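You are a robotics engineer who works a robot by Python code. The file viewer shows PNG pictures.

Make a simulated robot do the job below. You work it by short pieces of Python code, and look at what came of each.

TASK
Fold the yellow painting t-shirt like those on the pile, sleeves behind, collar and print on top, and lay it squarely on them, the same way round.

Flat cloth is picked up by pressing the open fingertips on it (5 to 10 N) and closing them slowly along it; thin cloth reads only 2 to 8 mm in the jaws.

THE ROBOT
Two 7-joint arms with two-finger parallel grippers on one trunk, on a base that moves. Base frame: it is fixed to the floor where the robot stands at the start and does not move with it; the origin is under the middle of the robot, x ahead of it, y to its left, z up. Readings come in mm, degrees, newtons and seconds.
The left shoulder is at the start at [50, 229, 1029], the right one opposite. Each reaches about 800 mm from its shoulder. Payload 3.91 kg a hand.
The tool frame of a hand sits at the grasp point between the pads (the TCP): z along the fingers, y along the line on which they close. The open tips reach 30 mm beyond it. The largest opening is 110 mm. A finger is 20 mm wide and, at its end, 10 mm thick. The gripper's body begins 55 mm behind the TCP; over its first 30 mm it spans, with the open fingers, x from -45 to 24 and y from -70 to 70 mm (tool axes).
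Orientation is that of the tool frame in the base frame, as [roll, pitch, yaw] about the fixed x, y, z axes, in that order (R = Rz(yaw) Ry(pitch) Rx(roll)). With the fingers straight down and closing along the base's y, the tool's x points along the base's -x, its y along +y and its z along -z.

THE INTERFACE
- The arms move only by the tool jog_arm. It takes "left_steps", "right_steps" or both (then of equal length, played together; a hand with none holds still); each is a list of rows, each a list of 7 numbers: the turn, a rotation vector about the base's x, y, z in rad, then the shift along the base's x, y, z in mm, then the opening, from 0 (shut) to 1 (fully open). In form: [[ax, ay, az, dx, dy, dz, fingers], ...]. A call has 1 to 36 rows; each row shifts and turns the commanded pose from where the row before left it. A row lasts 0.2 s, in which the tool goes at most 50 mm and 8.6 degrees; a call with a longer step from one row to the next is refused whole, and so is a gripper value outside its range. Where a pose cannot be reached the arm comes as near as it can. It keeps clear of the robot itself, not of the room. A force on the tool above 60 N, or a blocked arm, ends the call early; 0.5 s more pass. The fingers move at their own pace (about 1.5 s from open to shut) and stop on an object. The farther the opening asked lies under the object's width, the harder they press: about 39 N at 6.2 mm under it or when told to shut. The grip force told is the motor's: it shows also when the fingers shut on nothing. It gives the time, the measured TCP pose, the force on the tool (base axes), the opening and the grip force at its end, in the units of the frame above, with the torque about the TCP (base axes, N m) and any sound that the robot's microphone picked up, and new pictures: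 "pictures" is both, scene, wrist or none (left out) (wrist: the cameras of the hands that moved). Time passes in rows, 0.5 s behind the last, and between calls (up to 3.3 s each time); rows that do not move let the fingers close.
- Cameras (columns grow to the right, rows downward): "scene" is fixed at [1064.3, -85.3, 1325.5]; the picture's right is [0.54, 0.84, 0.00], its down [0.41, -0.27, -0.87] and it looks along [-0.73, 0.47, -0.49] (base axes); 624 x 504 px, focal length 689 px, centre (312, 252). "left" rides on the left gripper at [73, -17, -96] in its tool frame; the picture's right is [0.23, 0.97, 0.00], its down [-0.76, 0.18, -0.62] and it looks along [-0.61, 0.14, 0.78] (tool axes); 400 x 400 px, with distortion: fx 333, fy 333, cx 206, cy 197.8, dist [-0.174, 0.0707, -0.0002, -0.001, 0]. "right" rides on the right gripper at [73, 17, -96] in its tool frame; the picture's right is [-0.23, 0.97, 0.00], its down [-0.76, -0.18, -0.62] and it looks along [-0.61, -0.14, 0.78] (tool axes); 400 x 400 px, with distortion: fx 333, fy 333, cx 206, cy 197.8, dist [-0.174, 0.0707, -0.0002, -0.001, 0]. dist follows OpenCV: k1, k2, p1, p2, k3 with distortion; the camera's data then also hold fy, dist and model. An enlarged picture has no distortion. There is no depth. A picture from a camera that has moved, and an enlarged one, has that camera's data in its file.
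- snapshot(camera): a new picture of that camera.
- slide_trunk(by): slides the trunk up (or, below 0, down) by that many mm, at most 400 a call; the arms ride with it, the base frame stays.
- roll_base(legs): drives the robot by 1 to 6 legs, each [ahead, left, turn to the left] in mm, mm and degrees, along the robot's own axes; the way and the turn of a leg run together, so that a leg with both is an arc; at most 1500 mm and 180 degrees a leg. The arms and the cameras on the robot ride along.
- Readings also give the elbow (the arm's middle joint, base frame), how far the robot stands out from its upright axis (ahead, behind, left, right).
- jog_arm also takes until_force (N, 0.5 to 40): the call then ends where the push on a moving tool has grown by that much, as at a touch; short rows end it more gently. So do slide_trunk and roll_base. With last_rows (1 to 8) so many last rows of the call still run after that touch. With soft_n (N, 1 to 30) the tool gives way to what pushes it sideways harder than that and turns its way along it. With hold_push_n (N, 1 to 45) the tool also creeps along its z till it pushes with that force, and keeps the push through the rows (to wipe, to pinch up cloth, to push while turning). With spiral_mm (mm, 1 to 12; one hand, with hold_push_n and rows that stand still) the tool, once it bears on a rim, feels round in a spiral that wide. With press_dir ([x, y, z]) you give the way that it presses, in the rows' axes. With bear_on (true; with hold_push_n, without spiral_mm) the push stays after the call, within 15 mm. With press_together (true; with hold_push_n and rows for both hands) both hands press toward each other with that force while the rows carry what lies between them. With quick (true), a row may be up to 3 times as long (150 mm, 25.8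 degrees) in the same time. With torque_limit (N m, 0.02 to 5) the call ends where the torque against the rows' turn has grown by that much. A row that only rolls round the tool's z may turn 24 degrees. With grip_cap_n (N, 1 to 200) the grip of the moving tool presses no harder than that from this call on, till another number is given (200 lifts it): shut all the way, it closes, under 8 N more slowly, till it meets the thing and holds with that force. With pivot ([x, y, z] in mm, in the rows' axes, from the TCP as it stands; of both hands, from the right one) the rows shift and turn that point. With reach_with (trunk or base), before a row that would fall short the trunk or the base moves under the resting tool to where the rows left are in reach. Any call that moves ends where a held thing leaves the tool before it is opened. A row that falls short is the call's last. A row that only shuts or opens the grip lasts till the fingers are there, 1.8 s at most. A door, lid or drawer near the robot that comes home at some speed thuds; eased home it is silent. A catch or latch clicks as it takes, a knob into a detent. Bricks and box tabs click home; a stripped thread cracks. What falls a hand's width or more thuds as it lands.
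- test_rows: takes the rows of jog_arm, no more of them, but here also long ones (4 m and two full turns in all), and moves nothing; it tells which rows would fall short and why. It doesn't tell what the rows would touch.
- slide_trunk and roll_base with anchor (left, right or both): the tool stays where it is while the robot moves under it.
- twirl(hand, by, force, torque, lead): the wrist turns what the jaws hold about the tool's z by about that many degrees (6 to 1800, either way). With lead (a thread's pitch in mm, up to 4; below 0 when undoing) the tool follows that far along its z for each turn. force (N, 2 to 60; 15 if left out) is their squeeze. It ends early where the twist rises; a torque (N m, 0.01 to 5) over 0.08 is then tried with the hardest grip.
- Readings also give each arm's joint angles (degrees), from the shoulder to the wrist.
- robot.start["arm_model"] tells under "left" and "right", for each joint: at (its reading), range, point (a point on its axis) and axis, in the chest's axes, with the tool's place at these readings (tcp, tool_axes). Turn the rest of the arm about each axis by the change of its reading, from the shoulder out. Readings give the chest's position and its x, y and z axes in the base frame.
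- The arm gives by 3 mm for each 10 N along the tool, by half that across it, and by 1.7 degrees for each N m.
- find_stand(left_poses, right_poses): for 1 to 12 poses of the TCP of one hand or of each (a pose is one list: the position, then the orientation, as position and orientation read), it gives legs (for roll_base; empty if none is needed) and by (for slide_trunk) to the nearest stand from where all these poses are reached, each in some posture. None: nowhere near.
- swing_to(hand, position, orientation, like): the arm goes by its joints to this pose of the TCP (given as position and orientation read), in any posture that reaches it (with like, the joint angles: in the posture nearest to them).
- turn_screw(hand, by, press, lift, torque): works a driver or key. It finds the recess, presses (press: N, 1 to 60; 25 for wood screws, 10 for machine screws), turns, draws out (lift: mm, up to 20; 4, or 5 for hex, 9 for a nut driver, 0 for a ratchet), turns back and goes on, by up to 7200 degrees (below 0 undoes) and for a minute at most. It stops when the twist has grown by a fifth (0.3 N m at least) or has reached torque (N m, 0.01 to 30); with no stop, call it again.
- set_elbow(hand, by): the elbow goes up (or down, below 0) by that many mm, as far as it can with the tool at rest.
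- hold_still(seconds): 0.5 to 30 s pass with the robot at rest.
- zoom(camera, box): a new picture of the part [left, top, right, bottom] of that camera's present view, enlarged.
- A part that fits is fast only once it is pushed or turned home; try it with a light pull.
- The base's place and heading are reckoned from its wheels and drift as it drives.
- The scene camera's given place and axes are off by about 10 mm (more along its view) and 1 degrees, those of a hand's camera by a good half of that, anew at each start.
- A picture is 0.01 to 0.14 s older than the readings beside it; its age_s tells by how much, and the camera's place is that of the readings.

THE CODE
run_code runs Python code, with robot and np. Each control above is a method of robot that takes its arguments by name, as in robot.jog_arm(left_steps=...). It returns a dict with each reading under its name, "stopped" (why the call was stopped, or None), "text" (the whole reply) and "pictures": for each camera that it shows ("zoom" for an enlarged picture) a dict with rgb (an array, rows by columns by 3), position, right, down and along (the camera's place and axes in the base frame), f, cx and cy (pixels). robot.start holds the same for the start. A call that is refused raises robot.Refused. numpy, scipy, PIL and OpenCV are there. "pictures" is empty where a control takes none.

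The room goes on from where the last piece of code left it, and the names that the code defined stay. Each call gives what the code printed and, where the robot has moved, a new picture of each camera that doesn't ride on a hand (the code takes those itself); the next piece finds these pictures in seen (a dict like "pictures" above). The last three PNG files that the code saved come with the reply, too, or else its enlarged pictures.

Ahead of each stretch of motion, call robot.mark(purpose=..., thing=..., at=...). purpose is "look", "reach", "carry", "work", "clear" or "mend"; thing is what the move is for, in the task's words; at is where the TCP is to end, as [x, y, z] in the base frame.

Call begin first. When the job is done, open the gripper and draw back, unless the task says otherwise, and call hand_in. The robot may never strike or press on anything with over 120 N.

Request:
begin()

```text
The code runs in /workdir/runs/start0.
time: 0.0
left_position: [274.3, 390.6, 1089.3]
left_orientation: [-180.0, 0.3, -179.8]
left_wrist_force: [0.0, 0.0, 0.0]
left_moment: [0.0, 0.0, 0.0]
left_width: 109.9
left_gripper_force: 0.1
left_joint angles: [23.7, 131.8, -0.7, 112.5, 136.0, -97.1, 16.5]
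left_elbow: [-14.1, 460.0, 1226.1]
right_position: [414.9, 47.2, 1080.3]
right_orientation: [179.6, 0.3, -179.9]
right_wrist_force: [0.0, 0.0, 0.0]
right_moment: [0.0, 0.0, 0.0]
right_width: 109.9
right_gripper_force: 0.0
right_joint angles: [128.3, 3.1, -96.9, 72.5, -52.4, 96.9, -110.7]
right_elbow: [294.8, -226.0, 1220.1]
trunk travel left (down, up): [-249.0, 254.0]
robot x, y, heading: [2.7, -0.3, 0.2]
stands out: [460.0, 300.0, 530.0, 300.0]
chest position: [-0.0, 0.0, 1029.2]
chest axes: [[1.0, 0.0, 0.0], [0.0, 1.0, 0.0], [0.0, 0.0, 1.0]]
at 0 s; pictures: scene
```

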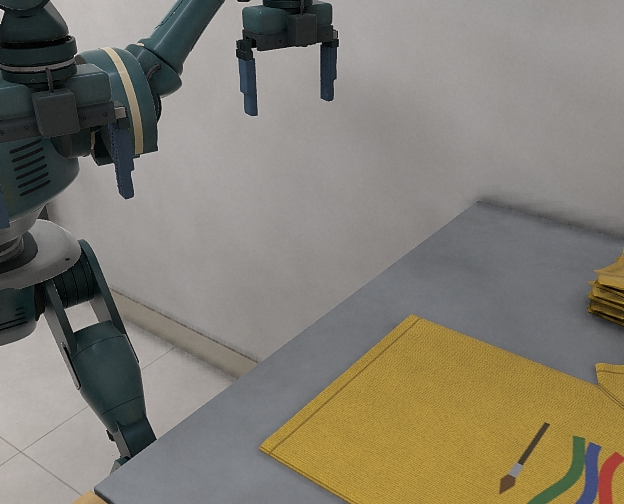

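```python
from PIL import Image
print(robot.start.keys())
print(robot.start['text'])
print(robot.start['arm_model'])
for c in ['left','right','scene']:
    r=robot.snapshot(camera=c)
    p=r['pictures'][c]
    print(c,{k:v for k,v in p.items() if k!='rgb'})
    Image.fromarray(p['rgb']).resize((p['rgb'].shape[1]*2,p['rgb'].shape[0]*2),Image.LANCZOS).save(c+'0.png')
```

```text
dict_keys(['stopped', 'text', 'time', 'left_position', 'left_orientation', 'left_wrist_force', 'left_moment', 'left_width', 'left_gripper_force', 'left_joint angles', 'left_elbow', 'right_position', 'right_orientation', 'right_wrist_force', 'right_moment', 'right_width', 'right_gripper_force', 'right_joint angles', 'right_elbow', 'trunk travel left (down, up)', 'robot x, y, heading', 'stands out', 'chest position', 'chest axes', 'pictures', 'arm_model'])
time: 0.0
left_position: [274.3, 390.6, 1089.3]
left_orientation: [-180.0, 0.3, -179.8]
left_wrist_force: [0.0, 0.0, 0.0]
left_moment: [0.0, 0.0, 0.0]
left_width: 109.9
left_gripper_force: 0.1
left_joint angles: [23.7, 131.8, -0.7, 112.5, 136.0, -97.1, 16.5]
left_elbow: [-14.1, 460.0, 1226.1]
right_position: [414.9, 47.2, 1080.3]
right_orientation: [179.6, 0.3, -179.9]
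right_wrist_force: [0.0, 0.0, 0.0]
right_moment: [0.0, 0.0, 0.0]
right_width: 109.9
right_gripper_force: 0.0
right_joint angles: [128.3, 3.1, -96.9, 72.5, -52.4, 96.9, -110.7]
right_elbow: [294.8, -226.0, 1220.1]
trunk travel left (down, up): [-249.0, 254.0]
robot x, y, heading: [2.7, -0.3, 0.2]
stands out: [460.0, 300.0, 530.0, 300.0]
chest position: [-0.0, 0.0, 1029.2]
chest axes: [[1.0, 0.0, 0.0], [0.0, 1.0, 0.0], [0.0, 0.0, 1.0]]
{'left': {'at': [23.66, 131.77, -0.73, 112.53, 135.96, -97.1, 16.46], 'range': [[-66.0, 170.0], [-23.0, 147.0], [-147.0, 147.0], [2.0, 144.0], [-164.0, 164.0], [-115.0, 115.0], [-172.0, 172.0]], 'point': [[50.0, 164.6, 0.0], [50.0, 229.0, 0.0], [25.1, 298.4, 56.7], [-14.5, 460.4, 197.0], [79.0, 447.5, 223.7], [273.2, 390.8, 249.9], [273.5, 390.8, 194.9]], 'axis': [[0.0, -1.0, 0.0], [0.9159, 0.0, 0.4013], [0.2673, -0.7458, -0.6102], [0.2877, 0.6661, -0.6881], [-0.9519, 0.278, -0.1288], [-0.2801, -0.96, -0.0017], [-0.0055, -0.0001, 1.0]], 'slides': [False, False, False, False, False, False, False], 'tcp': [274.2, 390.8, 59.9], 'tool_axes': [[-1.0, -0.0034, -0.0055], [-0.0034, 1.0, 0.0001], [0.0055, 0.0001, -1.0]]}, 'right': {'at': [128.28, 3.06, -96.93, 72.46, -52.36, 96.86, -110.66], 'range': [[-66.0, 170.0], [-23.0, 147.0], [-147.0, 147.0], [2.0, 144.0], [-164.0, 164.0], [-115.0, 115.0], [-172.0, 172.0]], 'point': [[50.0, -164.6, 0.0], [50.0, -229.0, 0.0], [122.9, -234.0, 57.5], [295.3, -225.7, 190.5], [342.9, -143.5, 214.9], [413.7, 46.0, 240.9], [414.1, 46.4, 185.9]], 'axis': [[0.0, -1.0, 0.0], [0.6195, 0.0, -0.785], [0.7839, -0.0533, 0.6186], [-0.6099, 0.1206, 0.7832], [0.3472, 0.9291, 0.1273], [-0.9366, 0.3504, -0.0035], [0.006, 0.0062, -1.0]], 'slides': [False, False, False, False, False, False, False], 'tcp': [414.9, 47.2, 50.9], 'tool_axes':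 [[-1.0, -0.0026, -0.0061], [-0.0026, 1.0, 0.0062], [0.006, 0.0062, -1.0]]}}
left {'position': array([ 201. ,  374.4, 1184.9]), 'right': array([-0.231 ,  0.973 , -0.0011]), 'down': array([0.757 , 0.1804, 0.628 ]), 'along': array([ 0.6112,  0.1442, -0.7782]), 'f': 333.0, 'cx': 206.0, 'cy': 197.8, 'fy': 333.0, 'dist': array([-0.174 ,  0.0707, -0.0002, -0.001 ,  0.    ]), 'model': 'radial', 'age_s': 0.038}
right {'position': array([ 340.5,   63.9, 1176.2]), 'right': array([0.2243, 0.9745, 0.0078]), 'down': array([ 0.7578, -0.1795,  0.6274]), 'along': array([ 0.6128, -0.1348, -0.7787]), 'f': 333.0, 'cx': 206.0, 'cy': 197.8, 'fy': 333.0, 'dist': array([-0.174 ,  0.0707, -0.0002, -0.001 ,  0.    ]), 'model': 'radial', 'age_s': 0.022}
scene {'position': array([1064.3,  -85.3, 1325.5]), 'right': array([0.5425, 0.8401, 0.    ]), 'down': array([ 0.4112, -0.2655, -0.872 ]), 'along': array([-0.7326,  0.4731, -0.4894]), 'f': 688.9, 'cx': 312.0, 'cy': 252.0, 'age_s': 0.018}
at 0 s; pictures: left0.png, right0.png, scene0.png
```

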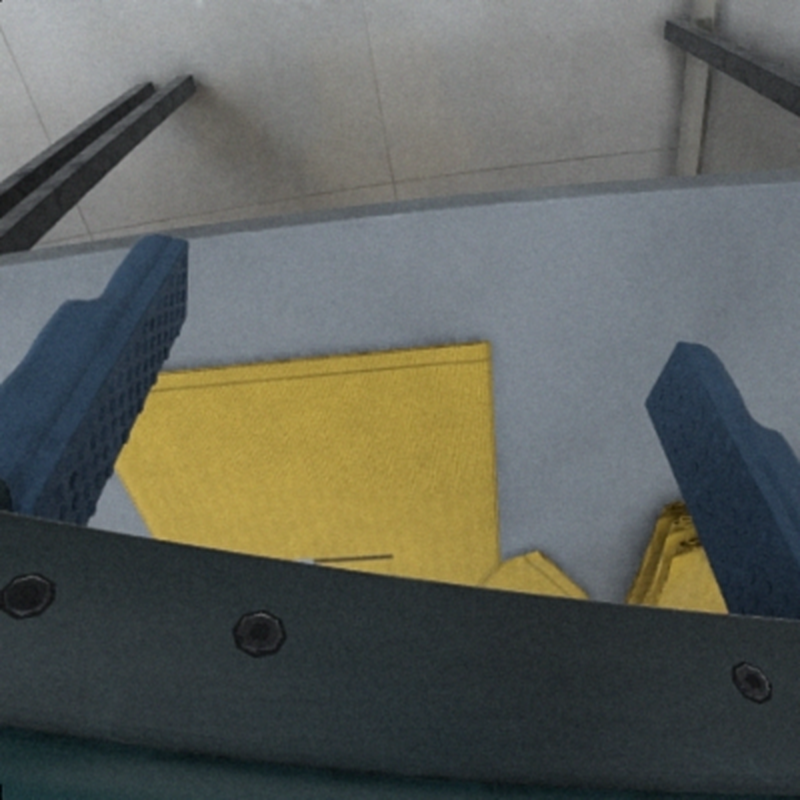

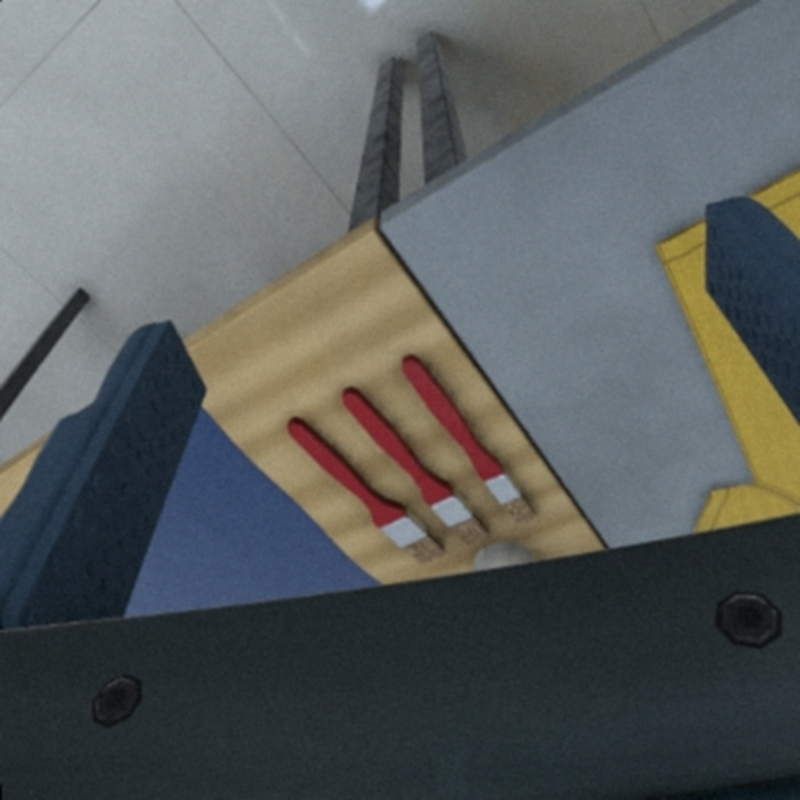

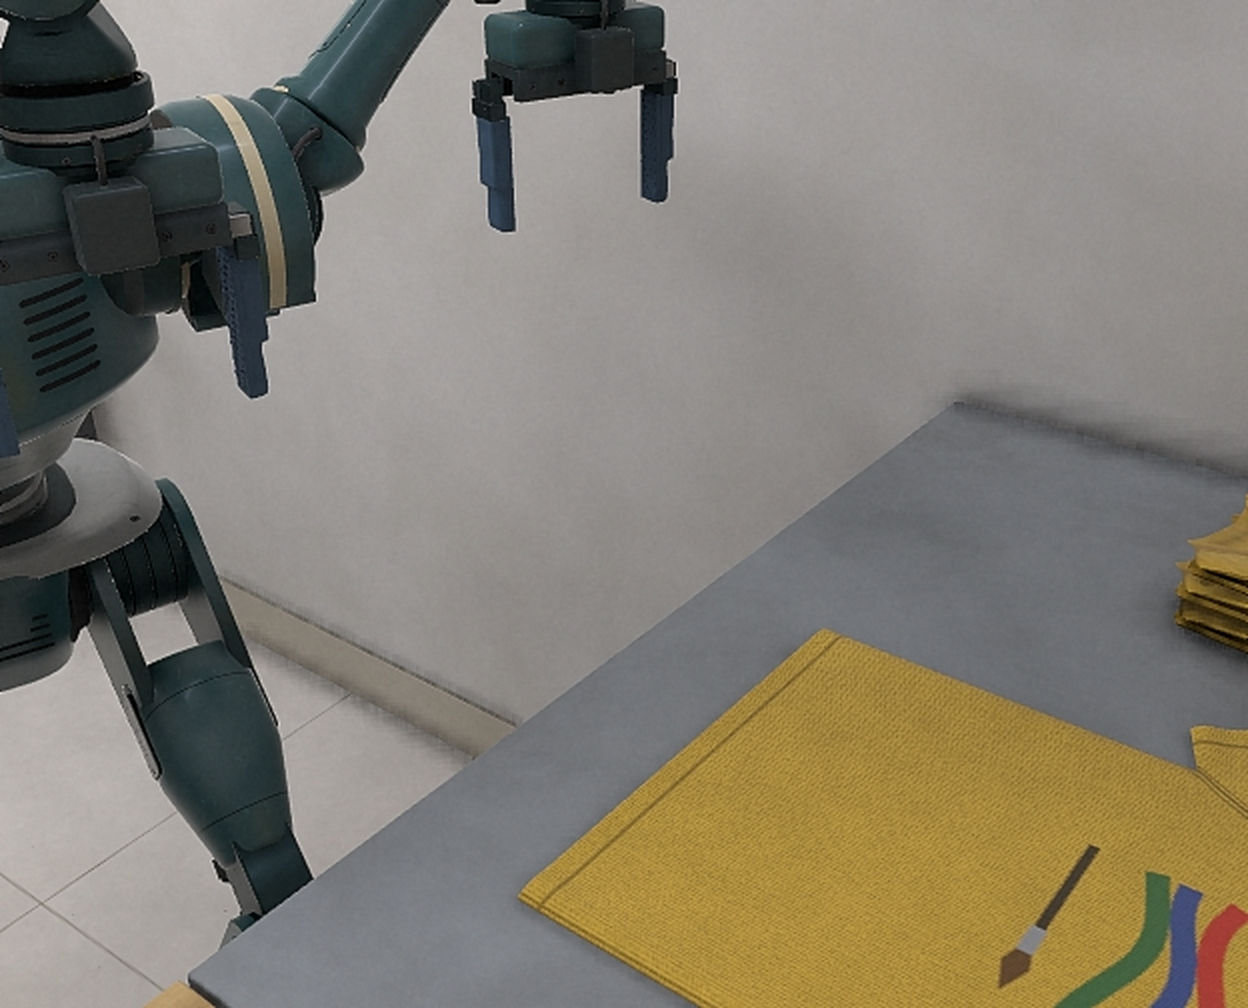

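```python
import cv2
from scipy.spatial.transform import Rotation as Rot
np.set_printoptions(precision=1,suppress=True)
P={}
for c in ['left','right','scene']:
    P[c]=robot.snapshot(camera=c)['pictures'][c]
def ray(p,u,v):
    if 'dist' in p and p.get('dist') is not None:
        K=np.array([[p['f'],0,p['cx']],[0,p.get('fy',p['f']),p['cy']],[0,0,1]])
        x,y=cv2.undistortPointsIter(np.array([[[u,v]]],float),K,np.array(p['dist'],float),None,None,(3,50,1e-9))[0,0] if hasattr(cv2,'undistortPointsIter') else cv2.undistortPoints(np.array([[[u,v]]],float),K,np.array(p['dist'],float))[0,0]
    else:
        x=(u-p['cx'])/p['f'];y=(v-p['cy'])/p['f']
    d=x*np.array(p['right'])+y*np.array(p['down'])+np.array(p['along'])
    return np.array(p['position'],float),d/np.linalg.norm(d)
def onz(p,u,v,z):
    o,d=ray(p,u,v);return o+d*(z-o[2])/d[2]
def tri(*obs):
    A=np.zeros((3,3));b=np.zeros(3);rs=[]
    for p,u,v in obs:
        o,d=ray(p,u,v);M=np.eye(3)-np.outer(d,d);A+=M;b+=M@o;rs.append((o,M))
    x=np.linalg.solve(A,b)
    return x,[round(float(np.linalg.norm(M@(x-o))),1) for o,M in rs]
def proj(p,X):
    X=np.atleast_2d(np.array(X,float))-np.array(p['position'])
    x=X@np.array(p['right']);y=X@np.array(p['down']);z=X@np.array(p['along'])
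    zz=np.where(z>1e-3,z,np.nan)
    x=x/zz;y=y/zz
    if 'dist' in p and p.get('dist') is not None:
        k1,k2,p1,p2,k3=p['dist'];r2=x*x+y*y
        r2=np.where(r2<1.2,r2,np.nan)
        s=1+k1*r2+k2*r2**2+k3*r2**3
        x,y=x*s+2*p1*x*y+p2*(r2+2*x*x),y*s+p1*(r2+2*y*y)+2*p2*x*y
    return np.stack([p['cx']+p['f']*x,p['cy']+p.get('fy',p['f'])*y],1)
print(tri((P['left'],244.5,171),(P['scene'],413,314.5)))
print(tri((P['right'],328.5,122),(P['scene'],259.5,448)))
print('table corner',tri((P['right'],190,109),(P['scene'],94,488)))
print('sleeve corner',tri((P['left'],267,275),(P['scene'],595.5,363.5)))
print('brush end',tri((P['left'],196,278),(P['scene'],547,424)))
```

```text
(array([458.7, 487.8, 767.6]), [9.1, 9.1])
(array([566.9, 176.6, 769.3]), [9.5, 9.5])
table corner (array([515.2,   1.7, 757.7]), [3.3, 3.3])
sleeve corner (array([676.3, 603.8, 776. ]), [8.4, 8.4])
brush end (array([716.9, 469. , 774.5]), [10.5, 10.5])
at 0 s; pictures: none, as the robot has not moved
```

```python
from PIL import ImageDraw
def ortho(p,z,xr=(200,1300),yr=(-300,1100),s=1.0):
    # picture: up = +x, left = +y
    xs=np.arange(xr[1],xr[0],-1/s);ys=np.arange(yr[1],yr[0],-1/s)
    X,Y=np.meshgrid(xs,ys,indexing='ij')
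    uv=proj(p,np.stack([X.ravel(),Y.ravel(),np.full(X.size,z)],1))
    uv=np.nan_to_num(uv,nan=-10).astype(np.float32)
    return cv2.remap(p['rgb'],uv[:,0].reshape(X.shape),uv[:,1].reshape(X.shape),cv2.INTER_CUBIC)
def grid(im,xr,yr,s=1.0,step=100):
    I=Image.fromarray(im);d=ImageDraw.Draw(I,'RGBA')
    for x in range(int(np.ceil(xr[0]/step))*step,int(xr[1]),step):
        v=(xr[1]-x)*s;d.line([(0,v),(I.width,v)],fill=(255,255,255,70));d.text((2,v),str(x),fill=(0,255,255,255))
    for y in range(int(np.ceil(yr[0]/step))*step,int(yr[1]),step):
        u=(yr[1]-y)*s;d.line([(u,0),(u,I.height)],fill=(255,255,255,70));d.text((u+2,2),str(y),fill=(0,255,255,255))
    return I
xr=(200,1100);yr=(-400,1100)
for c in P:
    grid(ortho(P[c],762,xr,yr,0.8),xr,yr,0.8).save('o_'+c+'.png')
```

```text
at 0 s; pictures: o_left.png, o_right.png, o_scene.png
```

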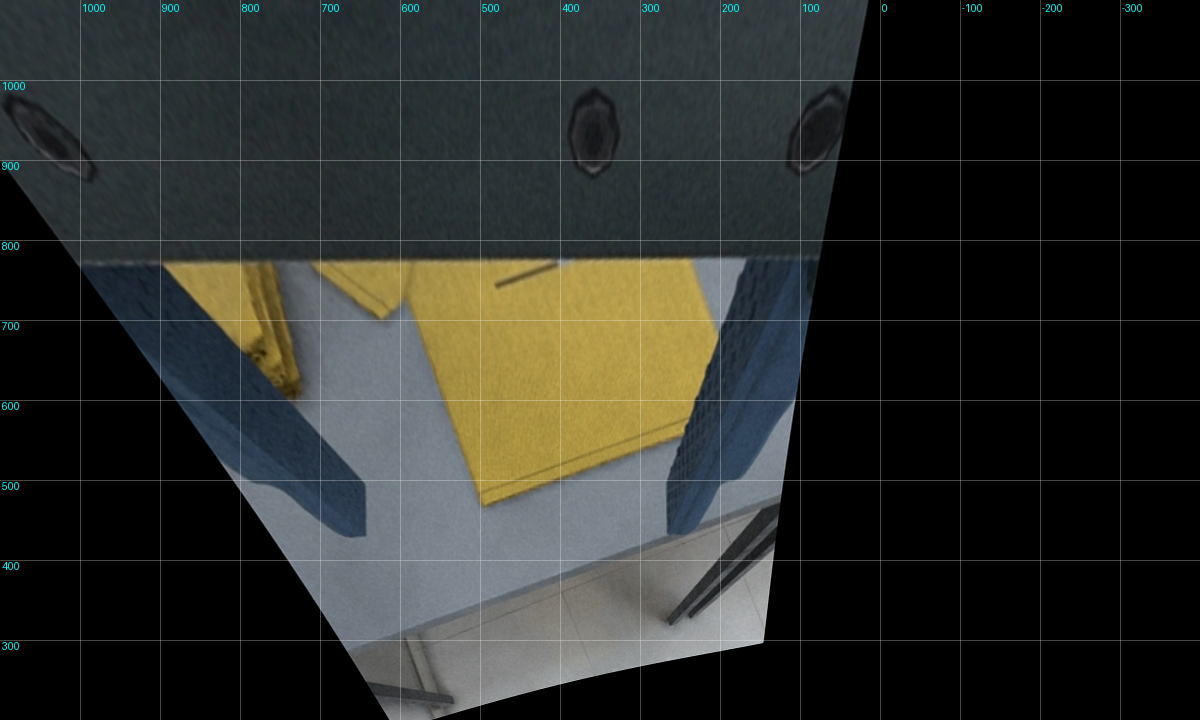

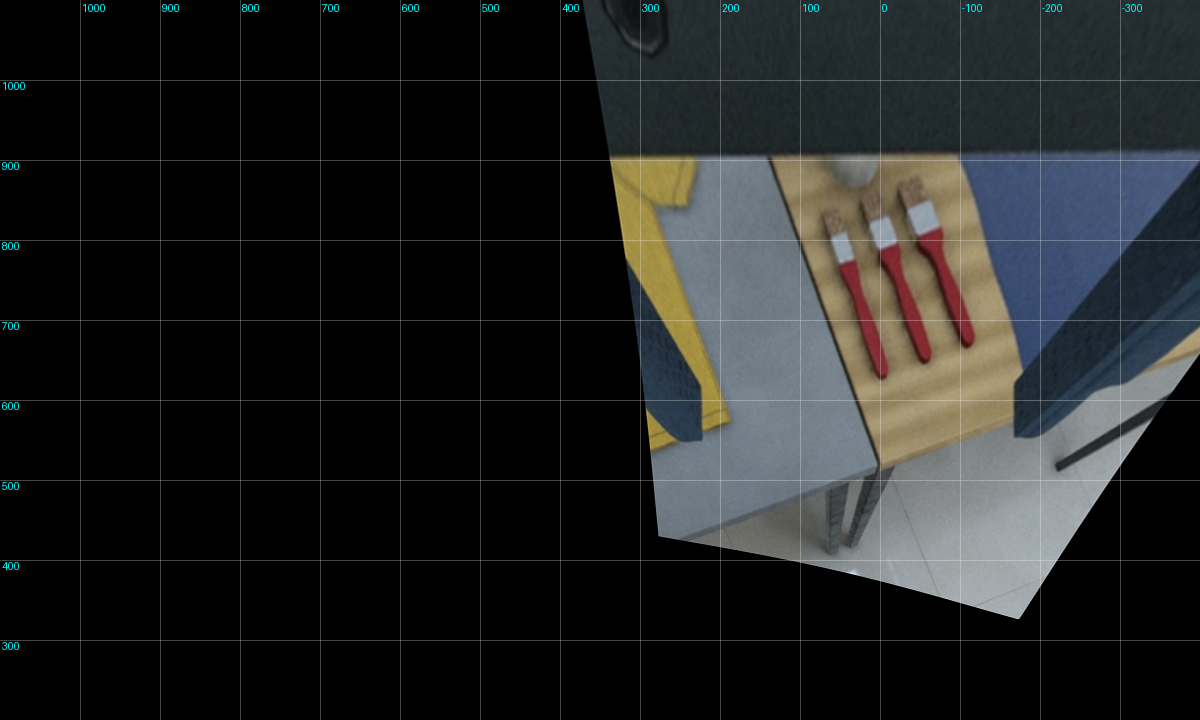

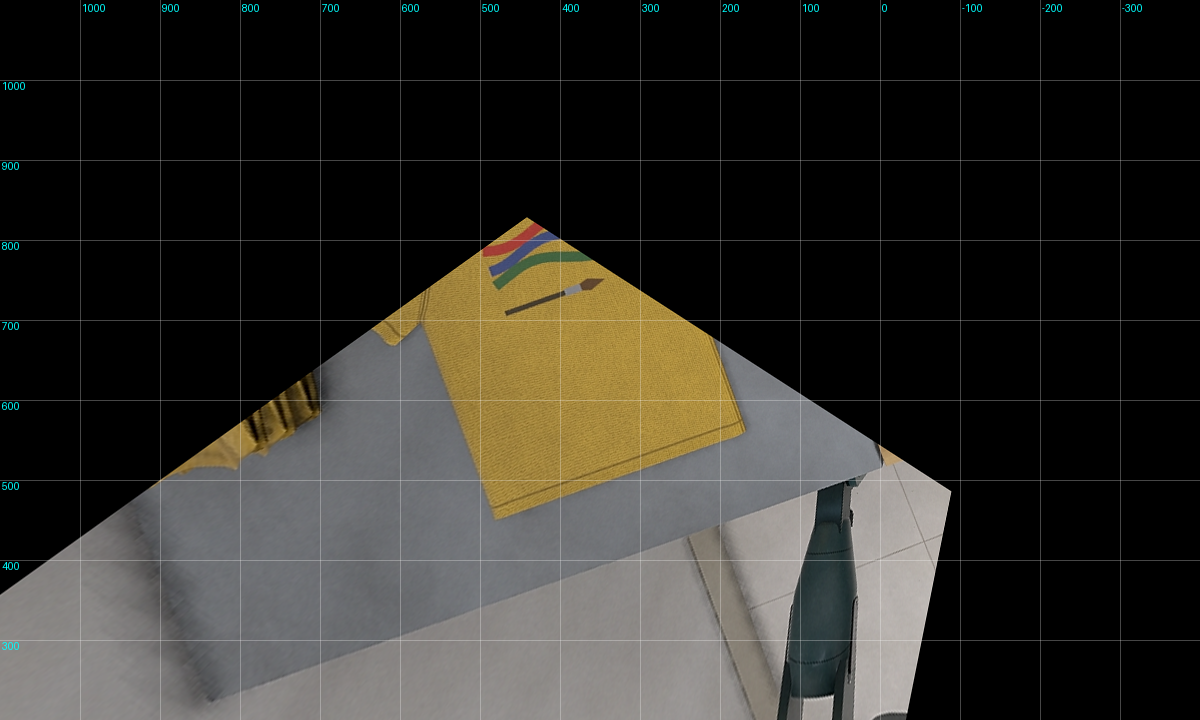

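```python
for i,b in enumerate([[524,230,624,330],[230,400,350,504],[0,190,250,504]]):
    r=robot.zoom(camera='scene',box=b);Image.fromarray(r['pictures']['zoom']['rgb']).save(f'z{i}.png');print(r['pictures']['zoom']['rgb'].shape)
```

```text
(504, 624, 3)
(504, 624, 3)
(504, 624, 3)
at 0 s; pictures: z0.png, z1.png, z2.png
```

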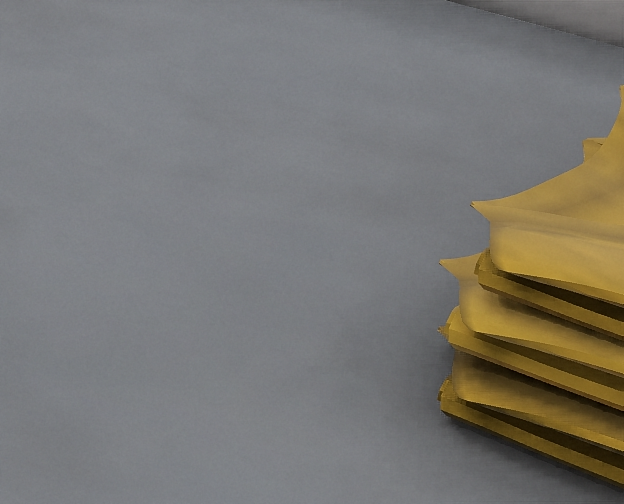

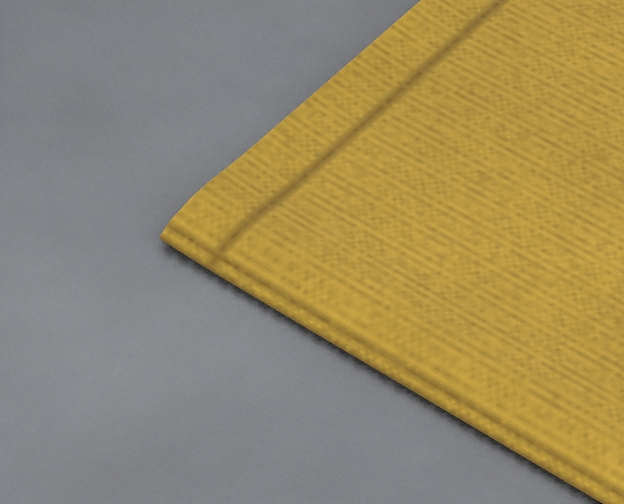

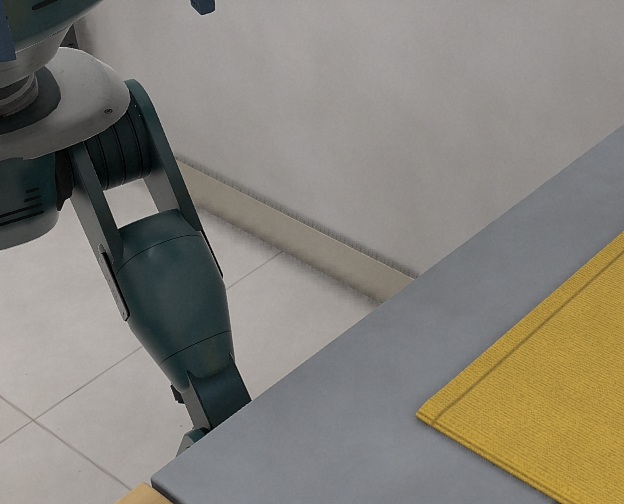

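```python
TH=np.radians(19.5);O=np.array([517.,2,0])
U=np.array([np.cos(TH),np.sin(TH),0]);V=np.array([-np.sin(TH),np.cos(TH),0]);Z=np.array([0,0,1.])
def W(u,v,z): return O+u*U+v*V+z*Z
def T(p): p=np.array(p,float)-O; return np.array([p@U,p@V,p[2]])
R0=np.array([[-1,0,0],[0,1,0],[0,0,-1.]])
def Rz(a): return Rot.from_euler('z',a,degrees=True).as_matrix()
def Ry(a): return Rot.from_euler('y',a,degrees=True).as_matrix()
def Rx(a): return Rot.from_euler('x',a,degrees=True).as_matrix()
def ori(yaw=0,tilt=0,side=0):
    # yaw from the table's 'away' direction; tilt: fingers lean forward about the closing axis
    return Rz(np.degrees(TH)+yaw)@Ry(-tilt)@Rx(side)@R0
def rpy(R): return Rot.from_matrix(R).as_euler('xyz',degrees=True).tolist()
def Rof(e): return Rot.from_euler('xyz',e,degrees=True).as_matrix()
print(ori(0,30)[:,2])
for u in [300,400,500,560,620]:
  for tilt in [0,40]:
    try:
        r=robot.find_stand(left_poses=[list(W(u,410,790))+rpy(ori(0,tilt))],right_poses=[list(W(u,220,790))+rpy(ori(0,tilt))])
        print(u,tilt,r['text'])
    except Exception as e: print(u,tilt,e)
r=robot.test_rows(left_steps=[[0,0,0,156,-190,80,1]],right_steps=[[0,0,0,15,-247,90,1]])
print(r)
```

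```text
[ 0.5  0.2 -0.9]
300 0 legs: [[225.0, 225.0, 0.0], [0.0, 0.0, 15.0]]
by: 0.0
300 40 legs: [[225.0, 225.0, 0.0]]
by: 0.0
400 0 legs: [[225.0, 375.0, 0.0], [0.0, 0.0, 15.0]]
by: 0.0
400 40 legs: [[225.0, 225.0, 0.0], [0.0, 0.0, 15.0]]
by: 0.0
500 0 legs: None
by: None
500 40 legs: [[225.0, 375.0, 0.0], [0.0, 0.0, 15.0]]
by: 0.0
560 0 legs: None
by: None
560 40 legs: None
by: None
620 0 legs: None
by: None
620 40 legs: None
by: None
{'stopped': None, 'text': 'every row is in reach', 'every row is in reach': '', 'pictures': {}}
at 0 s; pictures: scene
```

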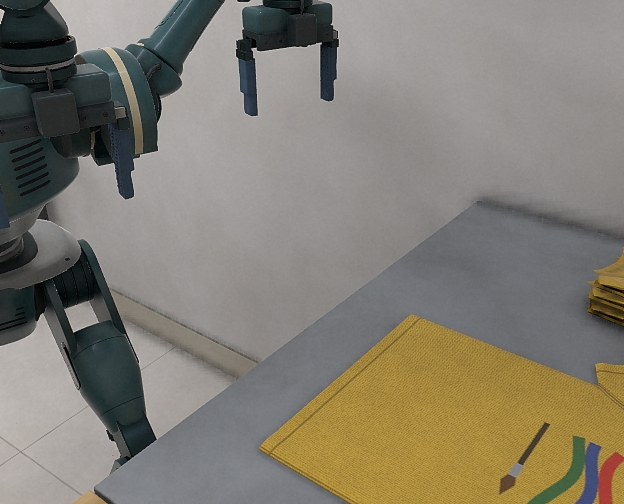

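```python
from scipy.interpolate import PchipInterpolator, CubicSpline
from scipy.spatial.transform import Slerp
S=dict(robot.start)
def upd(r):
    for k,v in r.items():
        if k not in('pictures',): S[k]=v
    return r
def pose(h): return np.array(S[h+'_position'],float),Rof(S[h+'_orientation'])
def show(r=None):
    if r is not None: print('stopped:',r.get('stopped'),'t',r.get('time'))
    for h in['left','right']:
        p,R=pose(h)
        print(h,'T',T(p),'rpy',np.array(S[h+'_orientation']),'F',S[h+'_wrist_force'],'w',S[h+'_width'],'g',S[h+'_gripper_force'],'elbowT',T(S[h+'_elbow']),'q',S[h+'_joint angles'])
    print('base',S['robot x, y, heading'],T(list(S['robot x, y, heading'][:2])+[0]),'chest',S['chest position'],'out',S['stands out'])
def rows_from(p0,R0_,ps,Rs,gs):
    rows=[];p=p0;R=R0_
    for q,Q,g in zip(ps,Rs,gs):
        rv=Rot.from_matrix(Q@R.T).as_rotvec()
        rows.append([float(a) for a in rv]+[float(a) for a in (q-p)]+[float(np.clip(g,0,1))]);p=q;R=Q
    return rows
def ease(n,k=0.3):
    # trapezoid-like profile, n steps
    t=(np.arange(n)+.5)/n
    w=np.minimum(1,np.minimum(t,1-t)/k+0.15);return np.cumsum(w)/w.sum()
def line(h,p1,R1,g,n):
    p0,Ra=pose(h);s=ease(n)
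    rv=Rot.from_matrix(R1@Ra.T).as_rotvec()
    return rows_from(p0,Ra,[p0+(np.array(p1)-p0)*a for a in s],[Rot.from_rotvec(rv*a).as_matrix()@Ra for a in s],[g]*n)
L=line('left',[340,190,1150],R0,1,10);Rr=line('right',[340,-150,1150],R0,1,10)
print(robot.test_rows(left_steps=L,right_steps=Rr)['text'])
robot.mark(purpose='reach',thing='yellow painting t-shirt',at=[340,190,1150])
r=upd(robot.jog_arm(left_steps=L,right_steps=Rr,pictures='wrist'));show(r)
PA=r['pictures']
for c in PA: Image.fromarray(PA[c]['rgb']).resize((800,800),Image.LANCZOS).save(c+'.png')
```

```text
every row is in reach
stopped: None t 2.5
left T [-104.6  236.1 1149.7] rpy [-180.     0.1  179.9] F [-0.4, 0.2, 0.1] w 109.9 g 0.0 elbowT [-214.2  506.6 1265. ] q [-19.8, 141.7, 58.5, 99.1, 142.7, -101.4, 50.7]
right T [-218.3  -84.6 1149.7] rpy [ 180.     0.3 -179.9] F [0.3, 0.6, 0.6] w 109.9 g 0.0 elbowT [-423.9 -277.5 1232.9] q [142.3, 37.2, -96.9, 97.9, -44.7, 108.0, -114.5]
base [2.7, -0.3, 0.2] [-485.6  169.5    0. ] chest [-0.0, 0.0, 1029.4] out [390.0, 300.0, 480.0, 470.0]
at 2 s; pictures: scene, right.png, left.png
```

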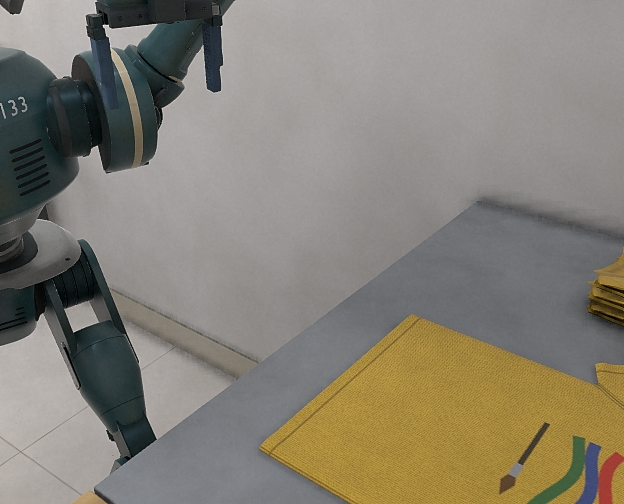

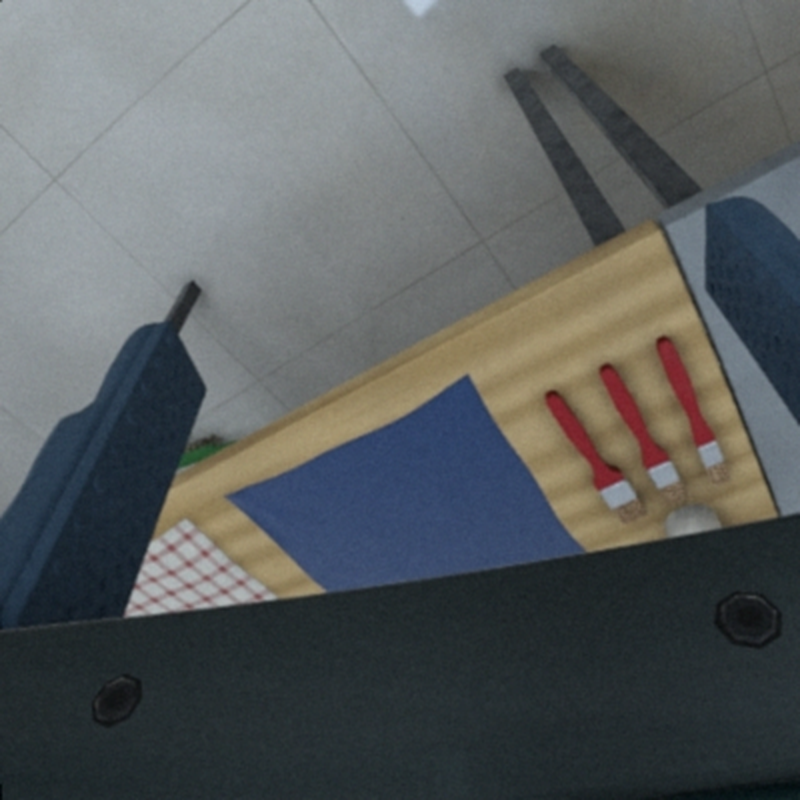

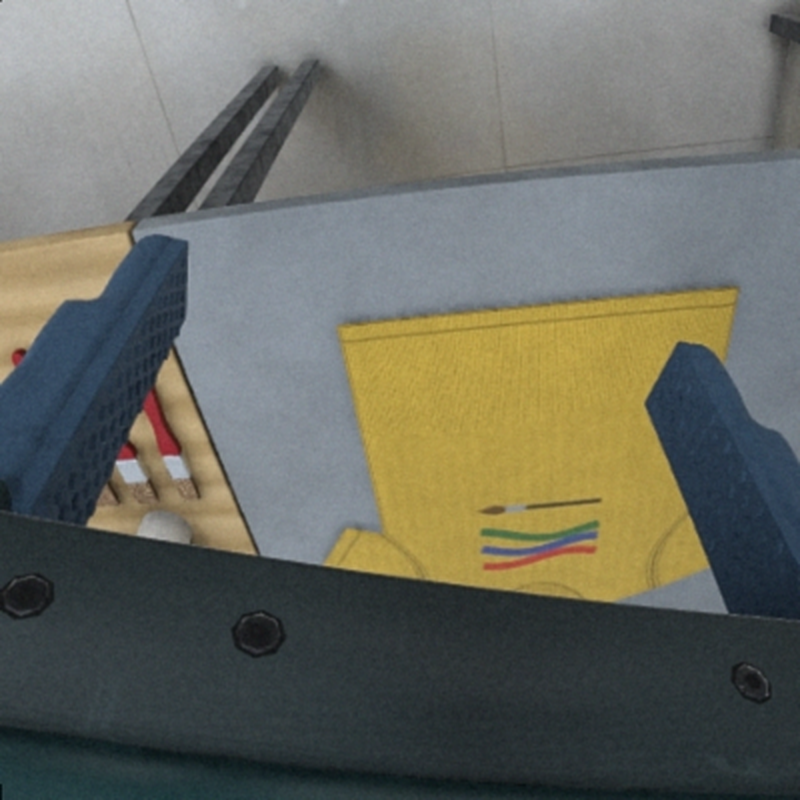

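```python
def arc_leg(u,v,head):
    x,y,h=S['robot x, y, heading']
    d=Rz(-h)@(W(u,v,0)-np.array([x,y,0]));dt=head-h
    a=np.radians(dt)/2;k=1 if abs(a)<1e-6 else a/np.sin(a)
    b=Rz(-dt/2)@d*k
    return [float(b[0]),float(b[1]),float(dt)]
leg=arc_leg(-220,335,19.5);print(leg)
robot.mark(purpose='reach',thing='yellow painting t-shirt',at=list(W(120,525,1150)))
r=upd(robot.roll_base(legs=[leg]));show(r)
def snap(cs=('left','right'),save=True):
    out={}
    for c in cs:
        out[c]=robot.snapshot(camera=c)['pictures'][c]
        if save:
            im=Image.fromarray(out[c]['rgb'])
            if c!='scene': im=im.rotate(180)
            im.resize((im.width*2,im.height*2),Image.LANCZOS).save(c+'.png')
    return out
PB=snap()
```

```text
[235.17967499302665, 208.65156888685578, 19.3]
stopped: None t 5.2
left T [ 120.   529.5 1149.7] rpy [-179.9    0.1 -160.2] F [0.0, 0.1, -0.1] w 109.9 g 0.0 elbowT [ -75.4  746.1 1265.1] q [-19.7, 141.7, 58.4, 99.2, 142.7, -101.3, 50.6]
right T [ 122.5  189.3 1149.8] rpy [-180.     0.3 -160. ] F [0.2, 0.3, 0.2] w 109.9 g 0.1 elbowT [  -4.8  -62.  1232.8] q [142.2, 37.1, -96.8, 97.8, -44.7, 108.0, -114.5]
base [198.3, 247.9, 19.9] [-218.3  338.2    0. ] chest [198.8, 247.0, 1029.1] out [390.0, 300.0, 480.0, 460.0]
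at 5 s; pictures: scene, left.png, right.png
```

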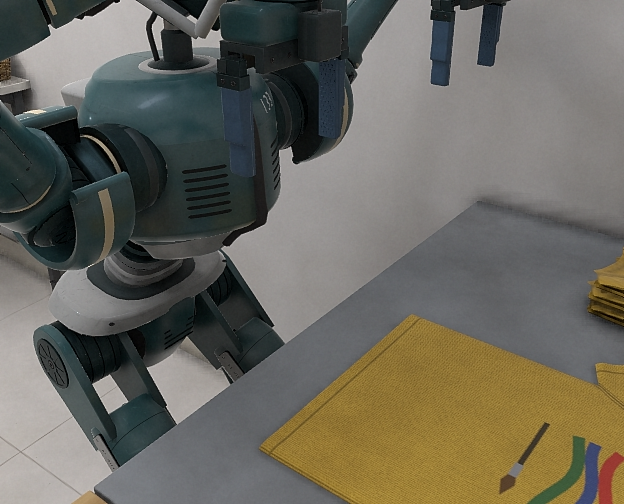

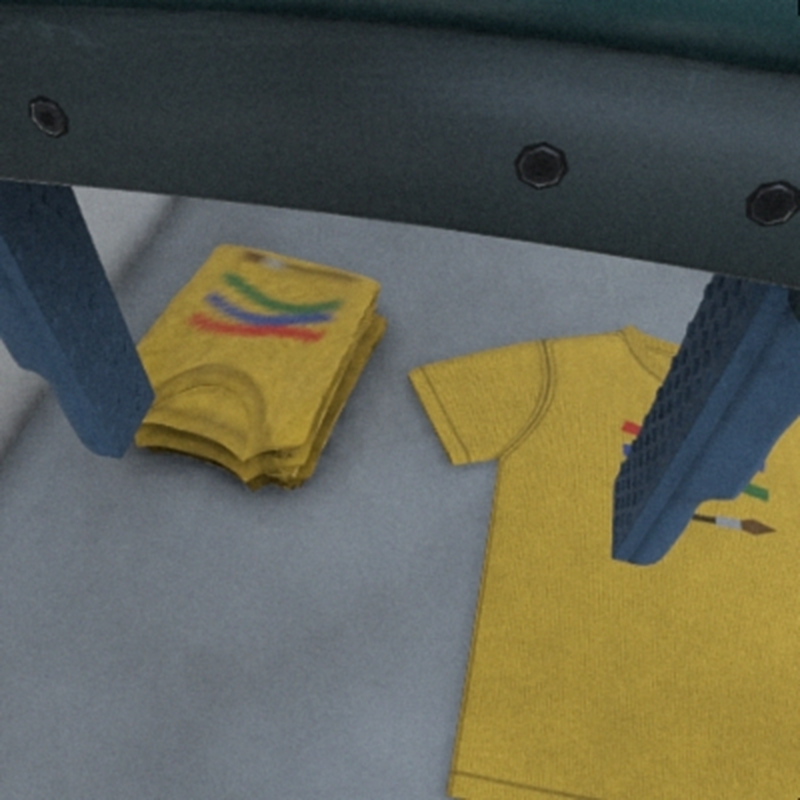

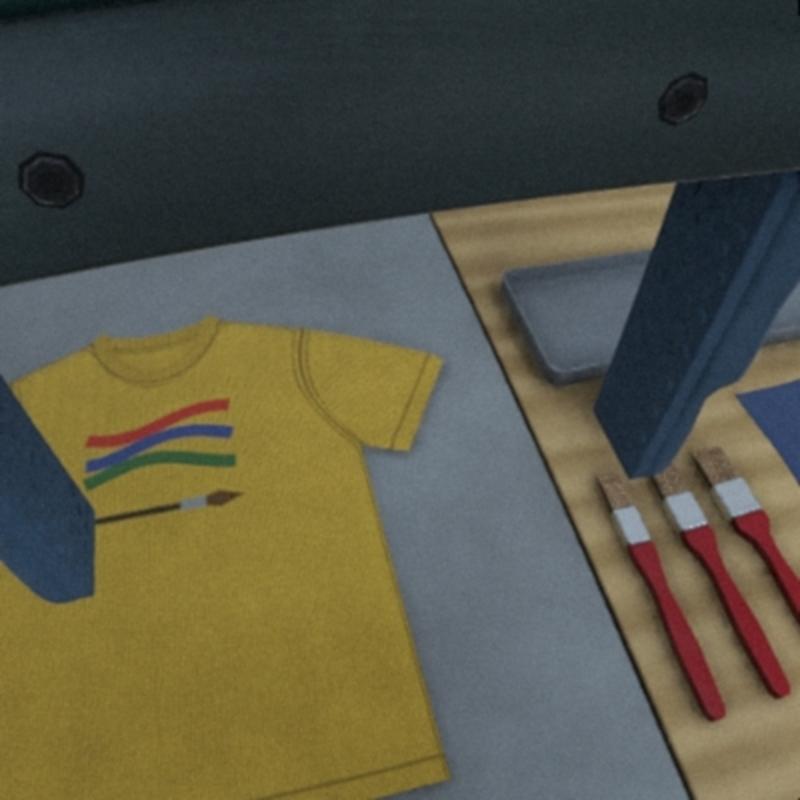

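```python
def orthoT(p,z,ur=(0,750),vr=(-50,950),s=1.0):
    us=np.arange(ur[1],ur[0],-1/s);vs=np.arange(vr[1],vr[0],-1/s)
    A,B=np.meshgrid(us,vs,indexing='ij')
    X=O+A.reshape(-1,1)*U+B.reshape(-1,1)*V+z*Z
    uv=np.nan_to_num(proj(p,X),nan=-10).astype(np.float32)
    return cv2.remap(p['rgb'],uv[:,0].reshape(A.shape),uv[:,1].reshape(A.shape),cv2.INTER_CUBIC)
def osave(p,z,name,ur=(0,750),vr=(-50,950),s=1.2,step=50):
    grid(orthoT(p,z,ur,vr,s),ur,vr,s,step).save(name)
osave(PB['left'],762,'oL.png');osave(PB['right'],762,'oR.png')
r=robot.zoom(camera='left',box=[195,145,345,295]);ZP=r['pictures']['zoom']
Image.fromarray(ZP['rgb']).rotate(180).resize((900,900),Image.LANCZOS).save('zp.png');print({k:v for k,v in ZP.items() if k!='rgb'},ZP['rgb'].shape)
```

```text
{'position': array([ 390.3,  501.6, 1245.7]), 'right': array([-0.5,  0.8, -0. ]), 'down': array([0.7, 0.4, 0.6]), 'along': array([ 0.5,  0.3, -0.8]), 'f': 849.8, 'cx': 28.3, 'cy': 139.8, 'age_s': 0.051} (400, 400, 3)
at 5 s; pictures: oL.png, oR.png, zp.png
```

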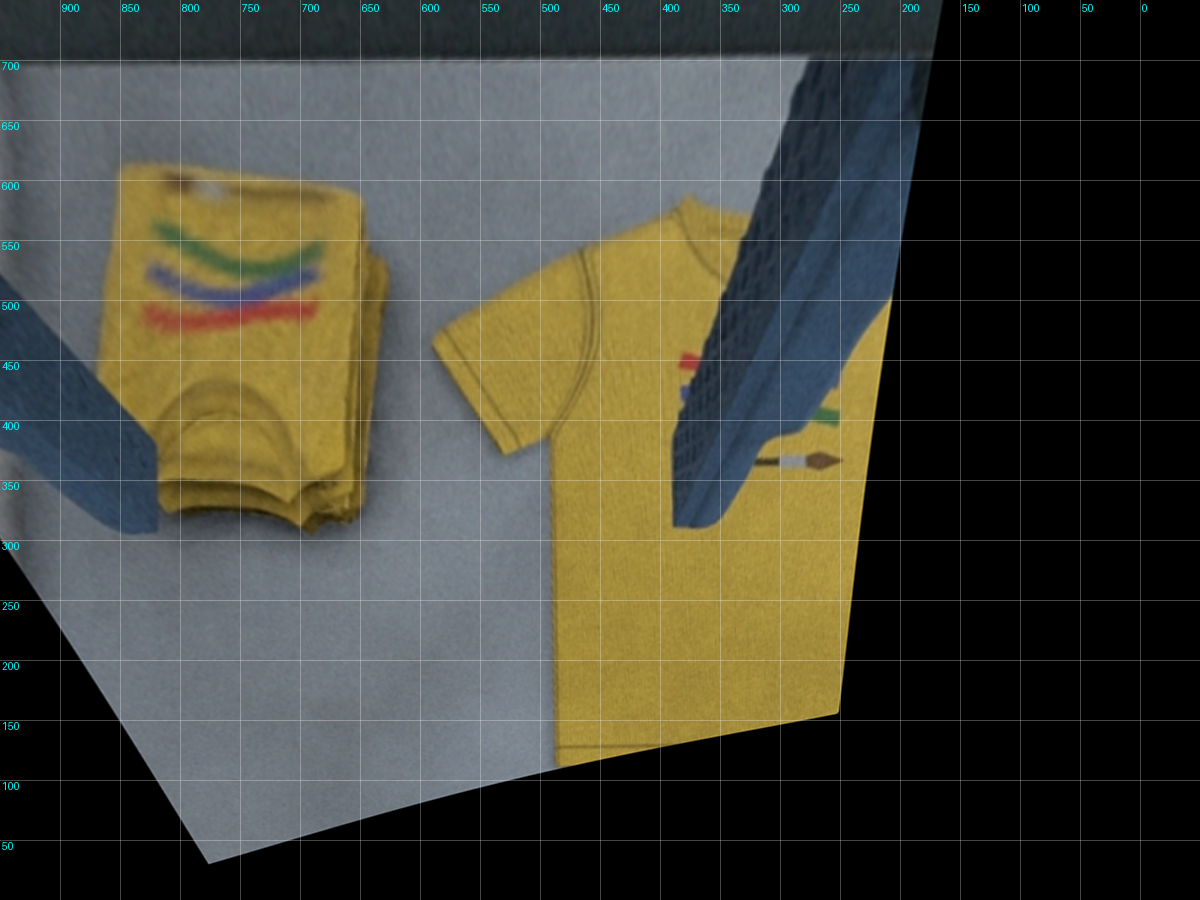

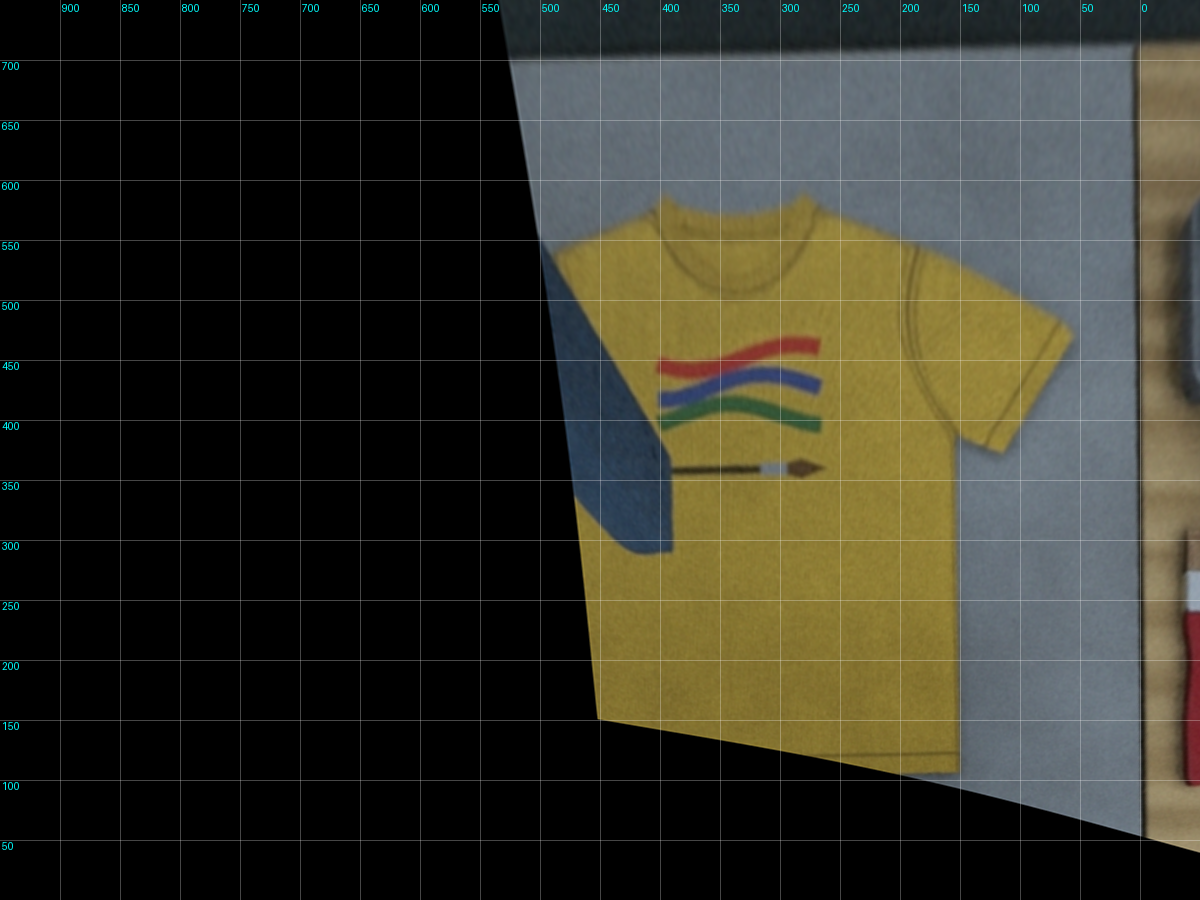

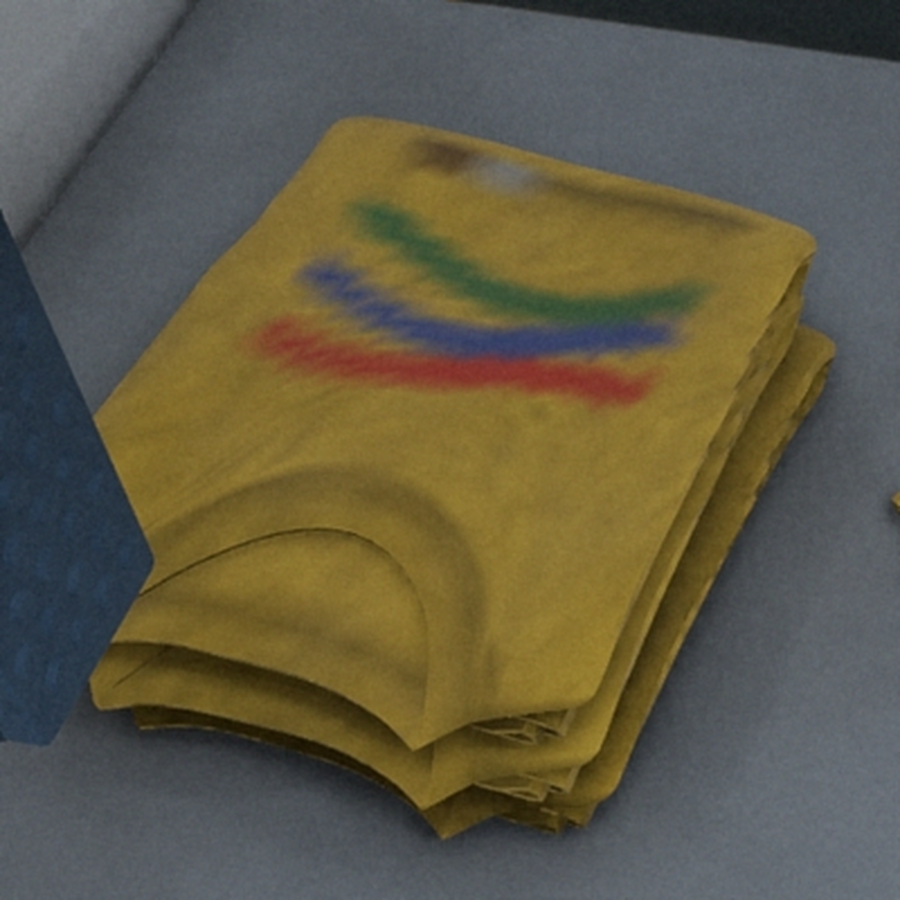

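```python
def zoom(c,box,name,size=900):
    p=robot.zoom(camera=c,box=box)['pictures']['zoom']
    im=Image.fromarray(p['rgb'])
    if c!='scene': im=im.rotate(180)
    im.resize((size,int(size*im.height/im.width)),Image.LANCZOS).save(name);return p
ZC=zoom('right',[270,180,370,280],'z0.png')
ZS=zoom('right',[165,160,265,260],'z1.png')
ZH=zoom('right',[160,0,230,70],'z2.png')
```

```text
at 5 s; pictures: z0.png, z1.png, z2.png
```

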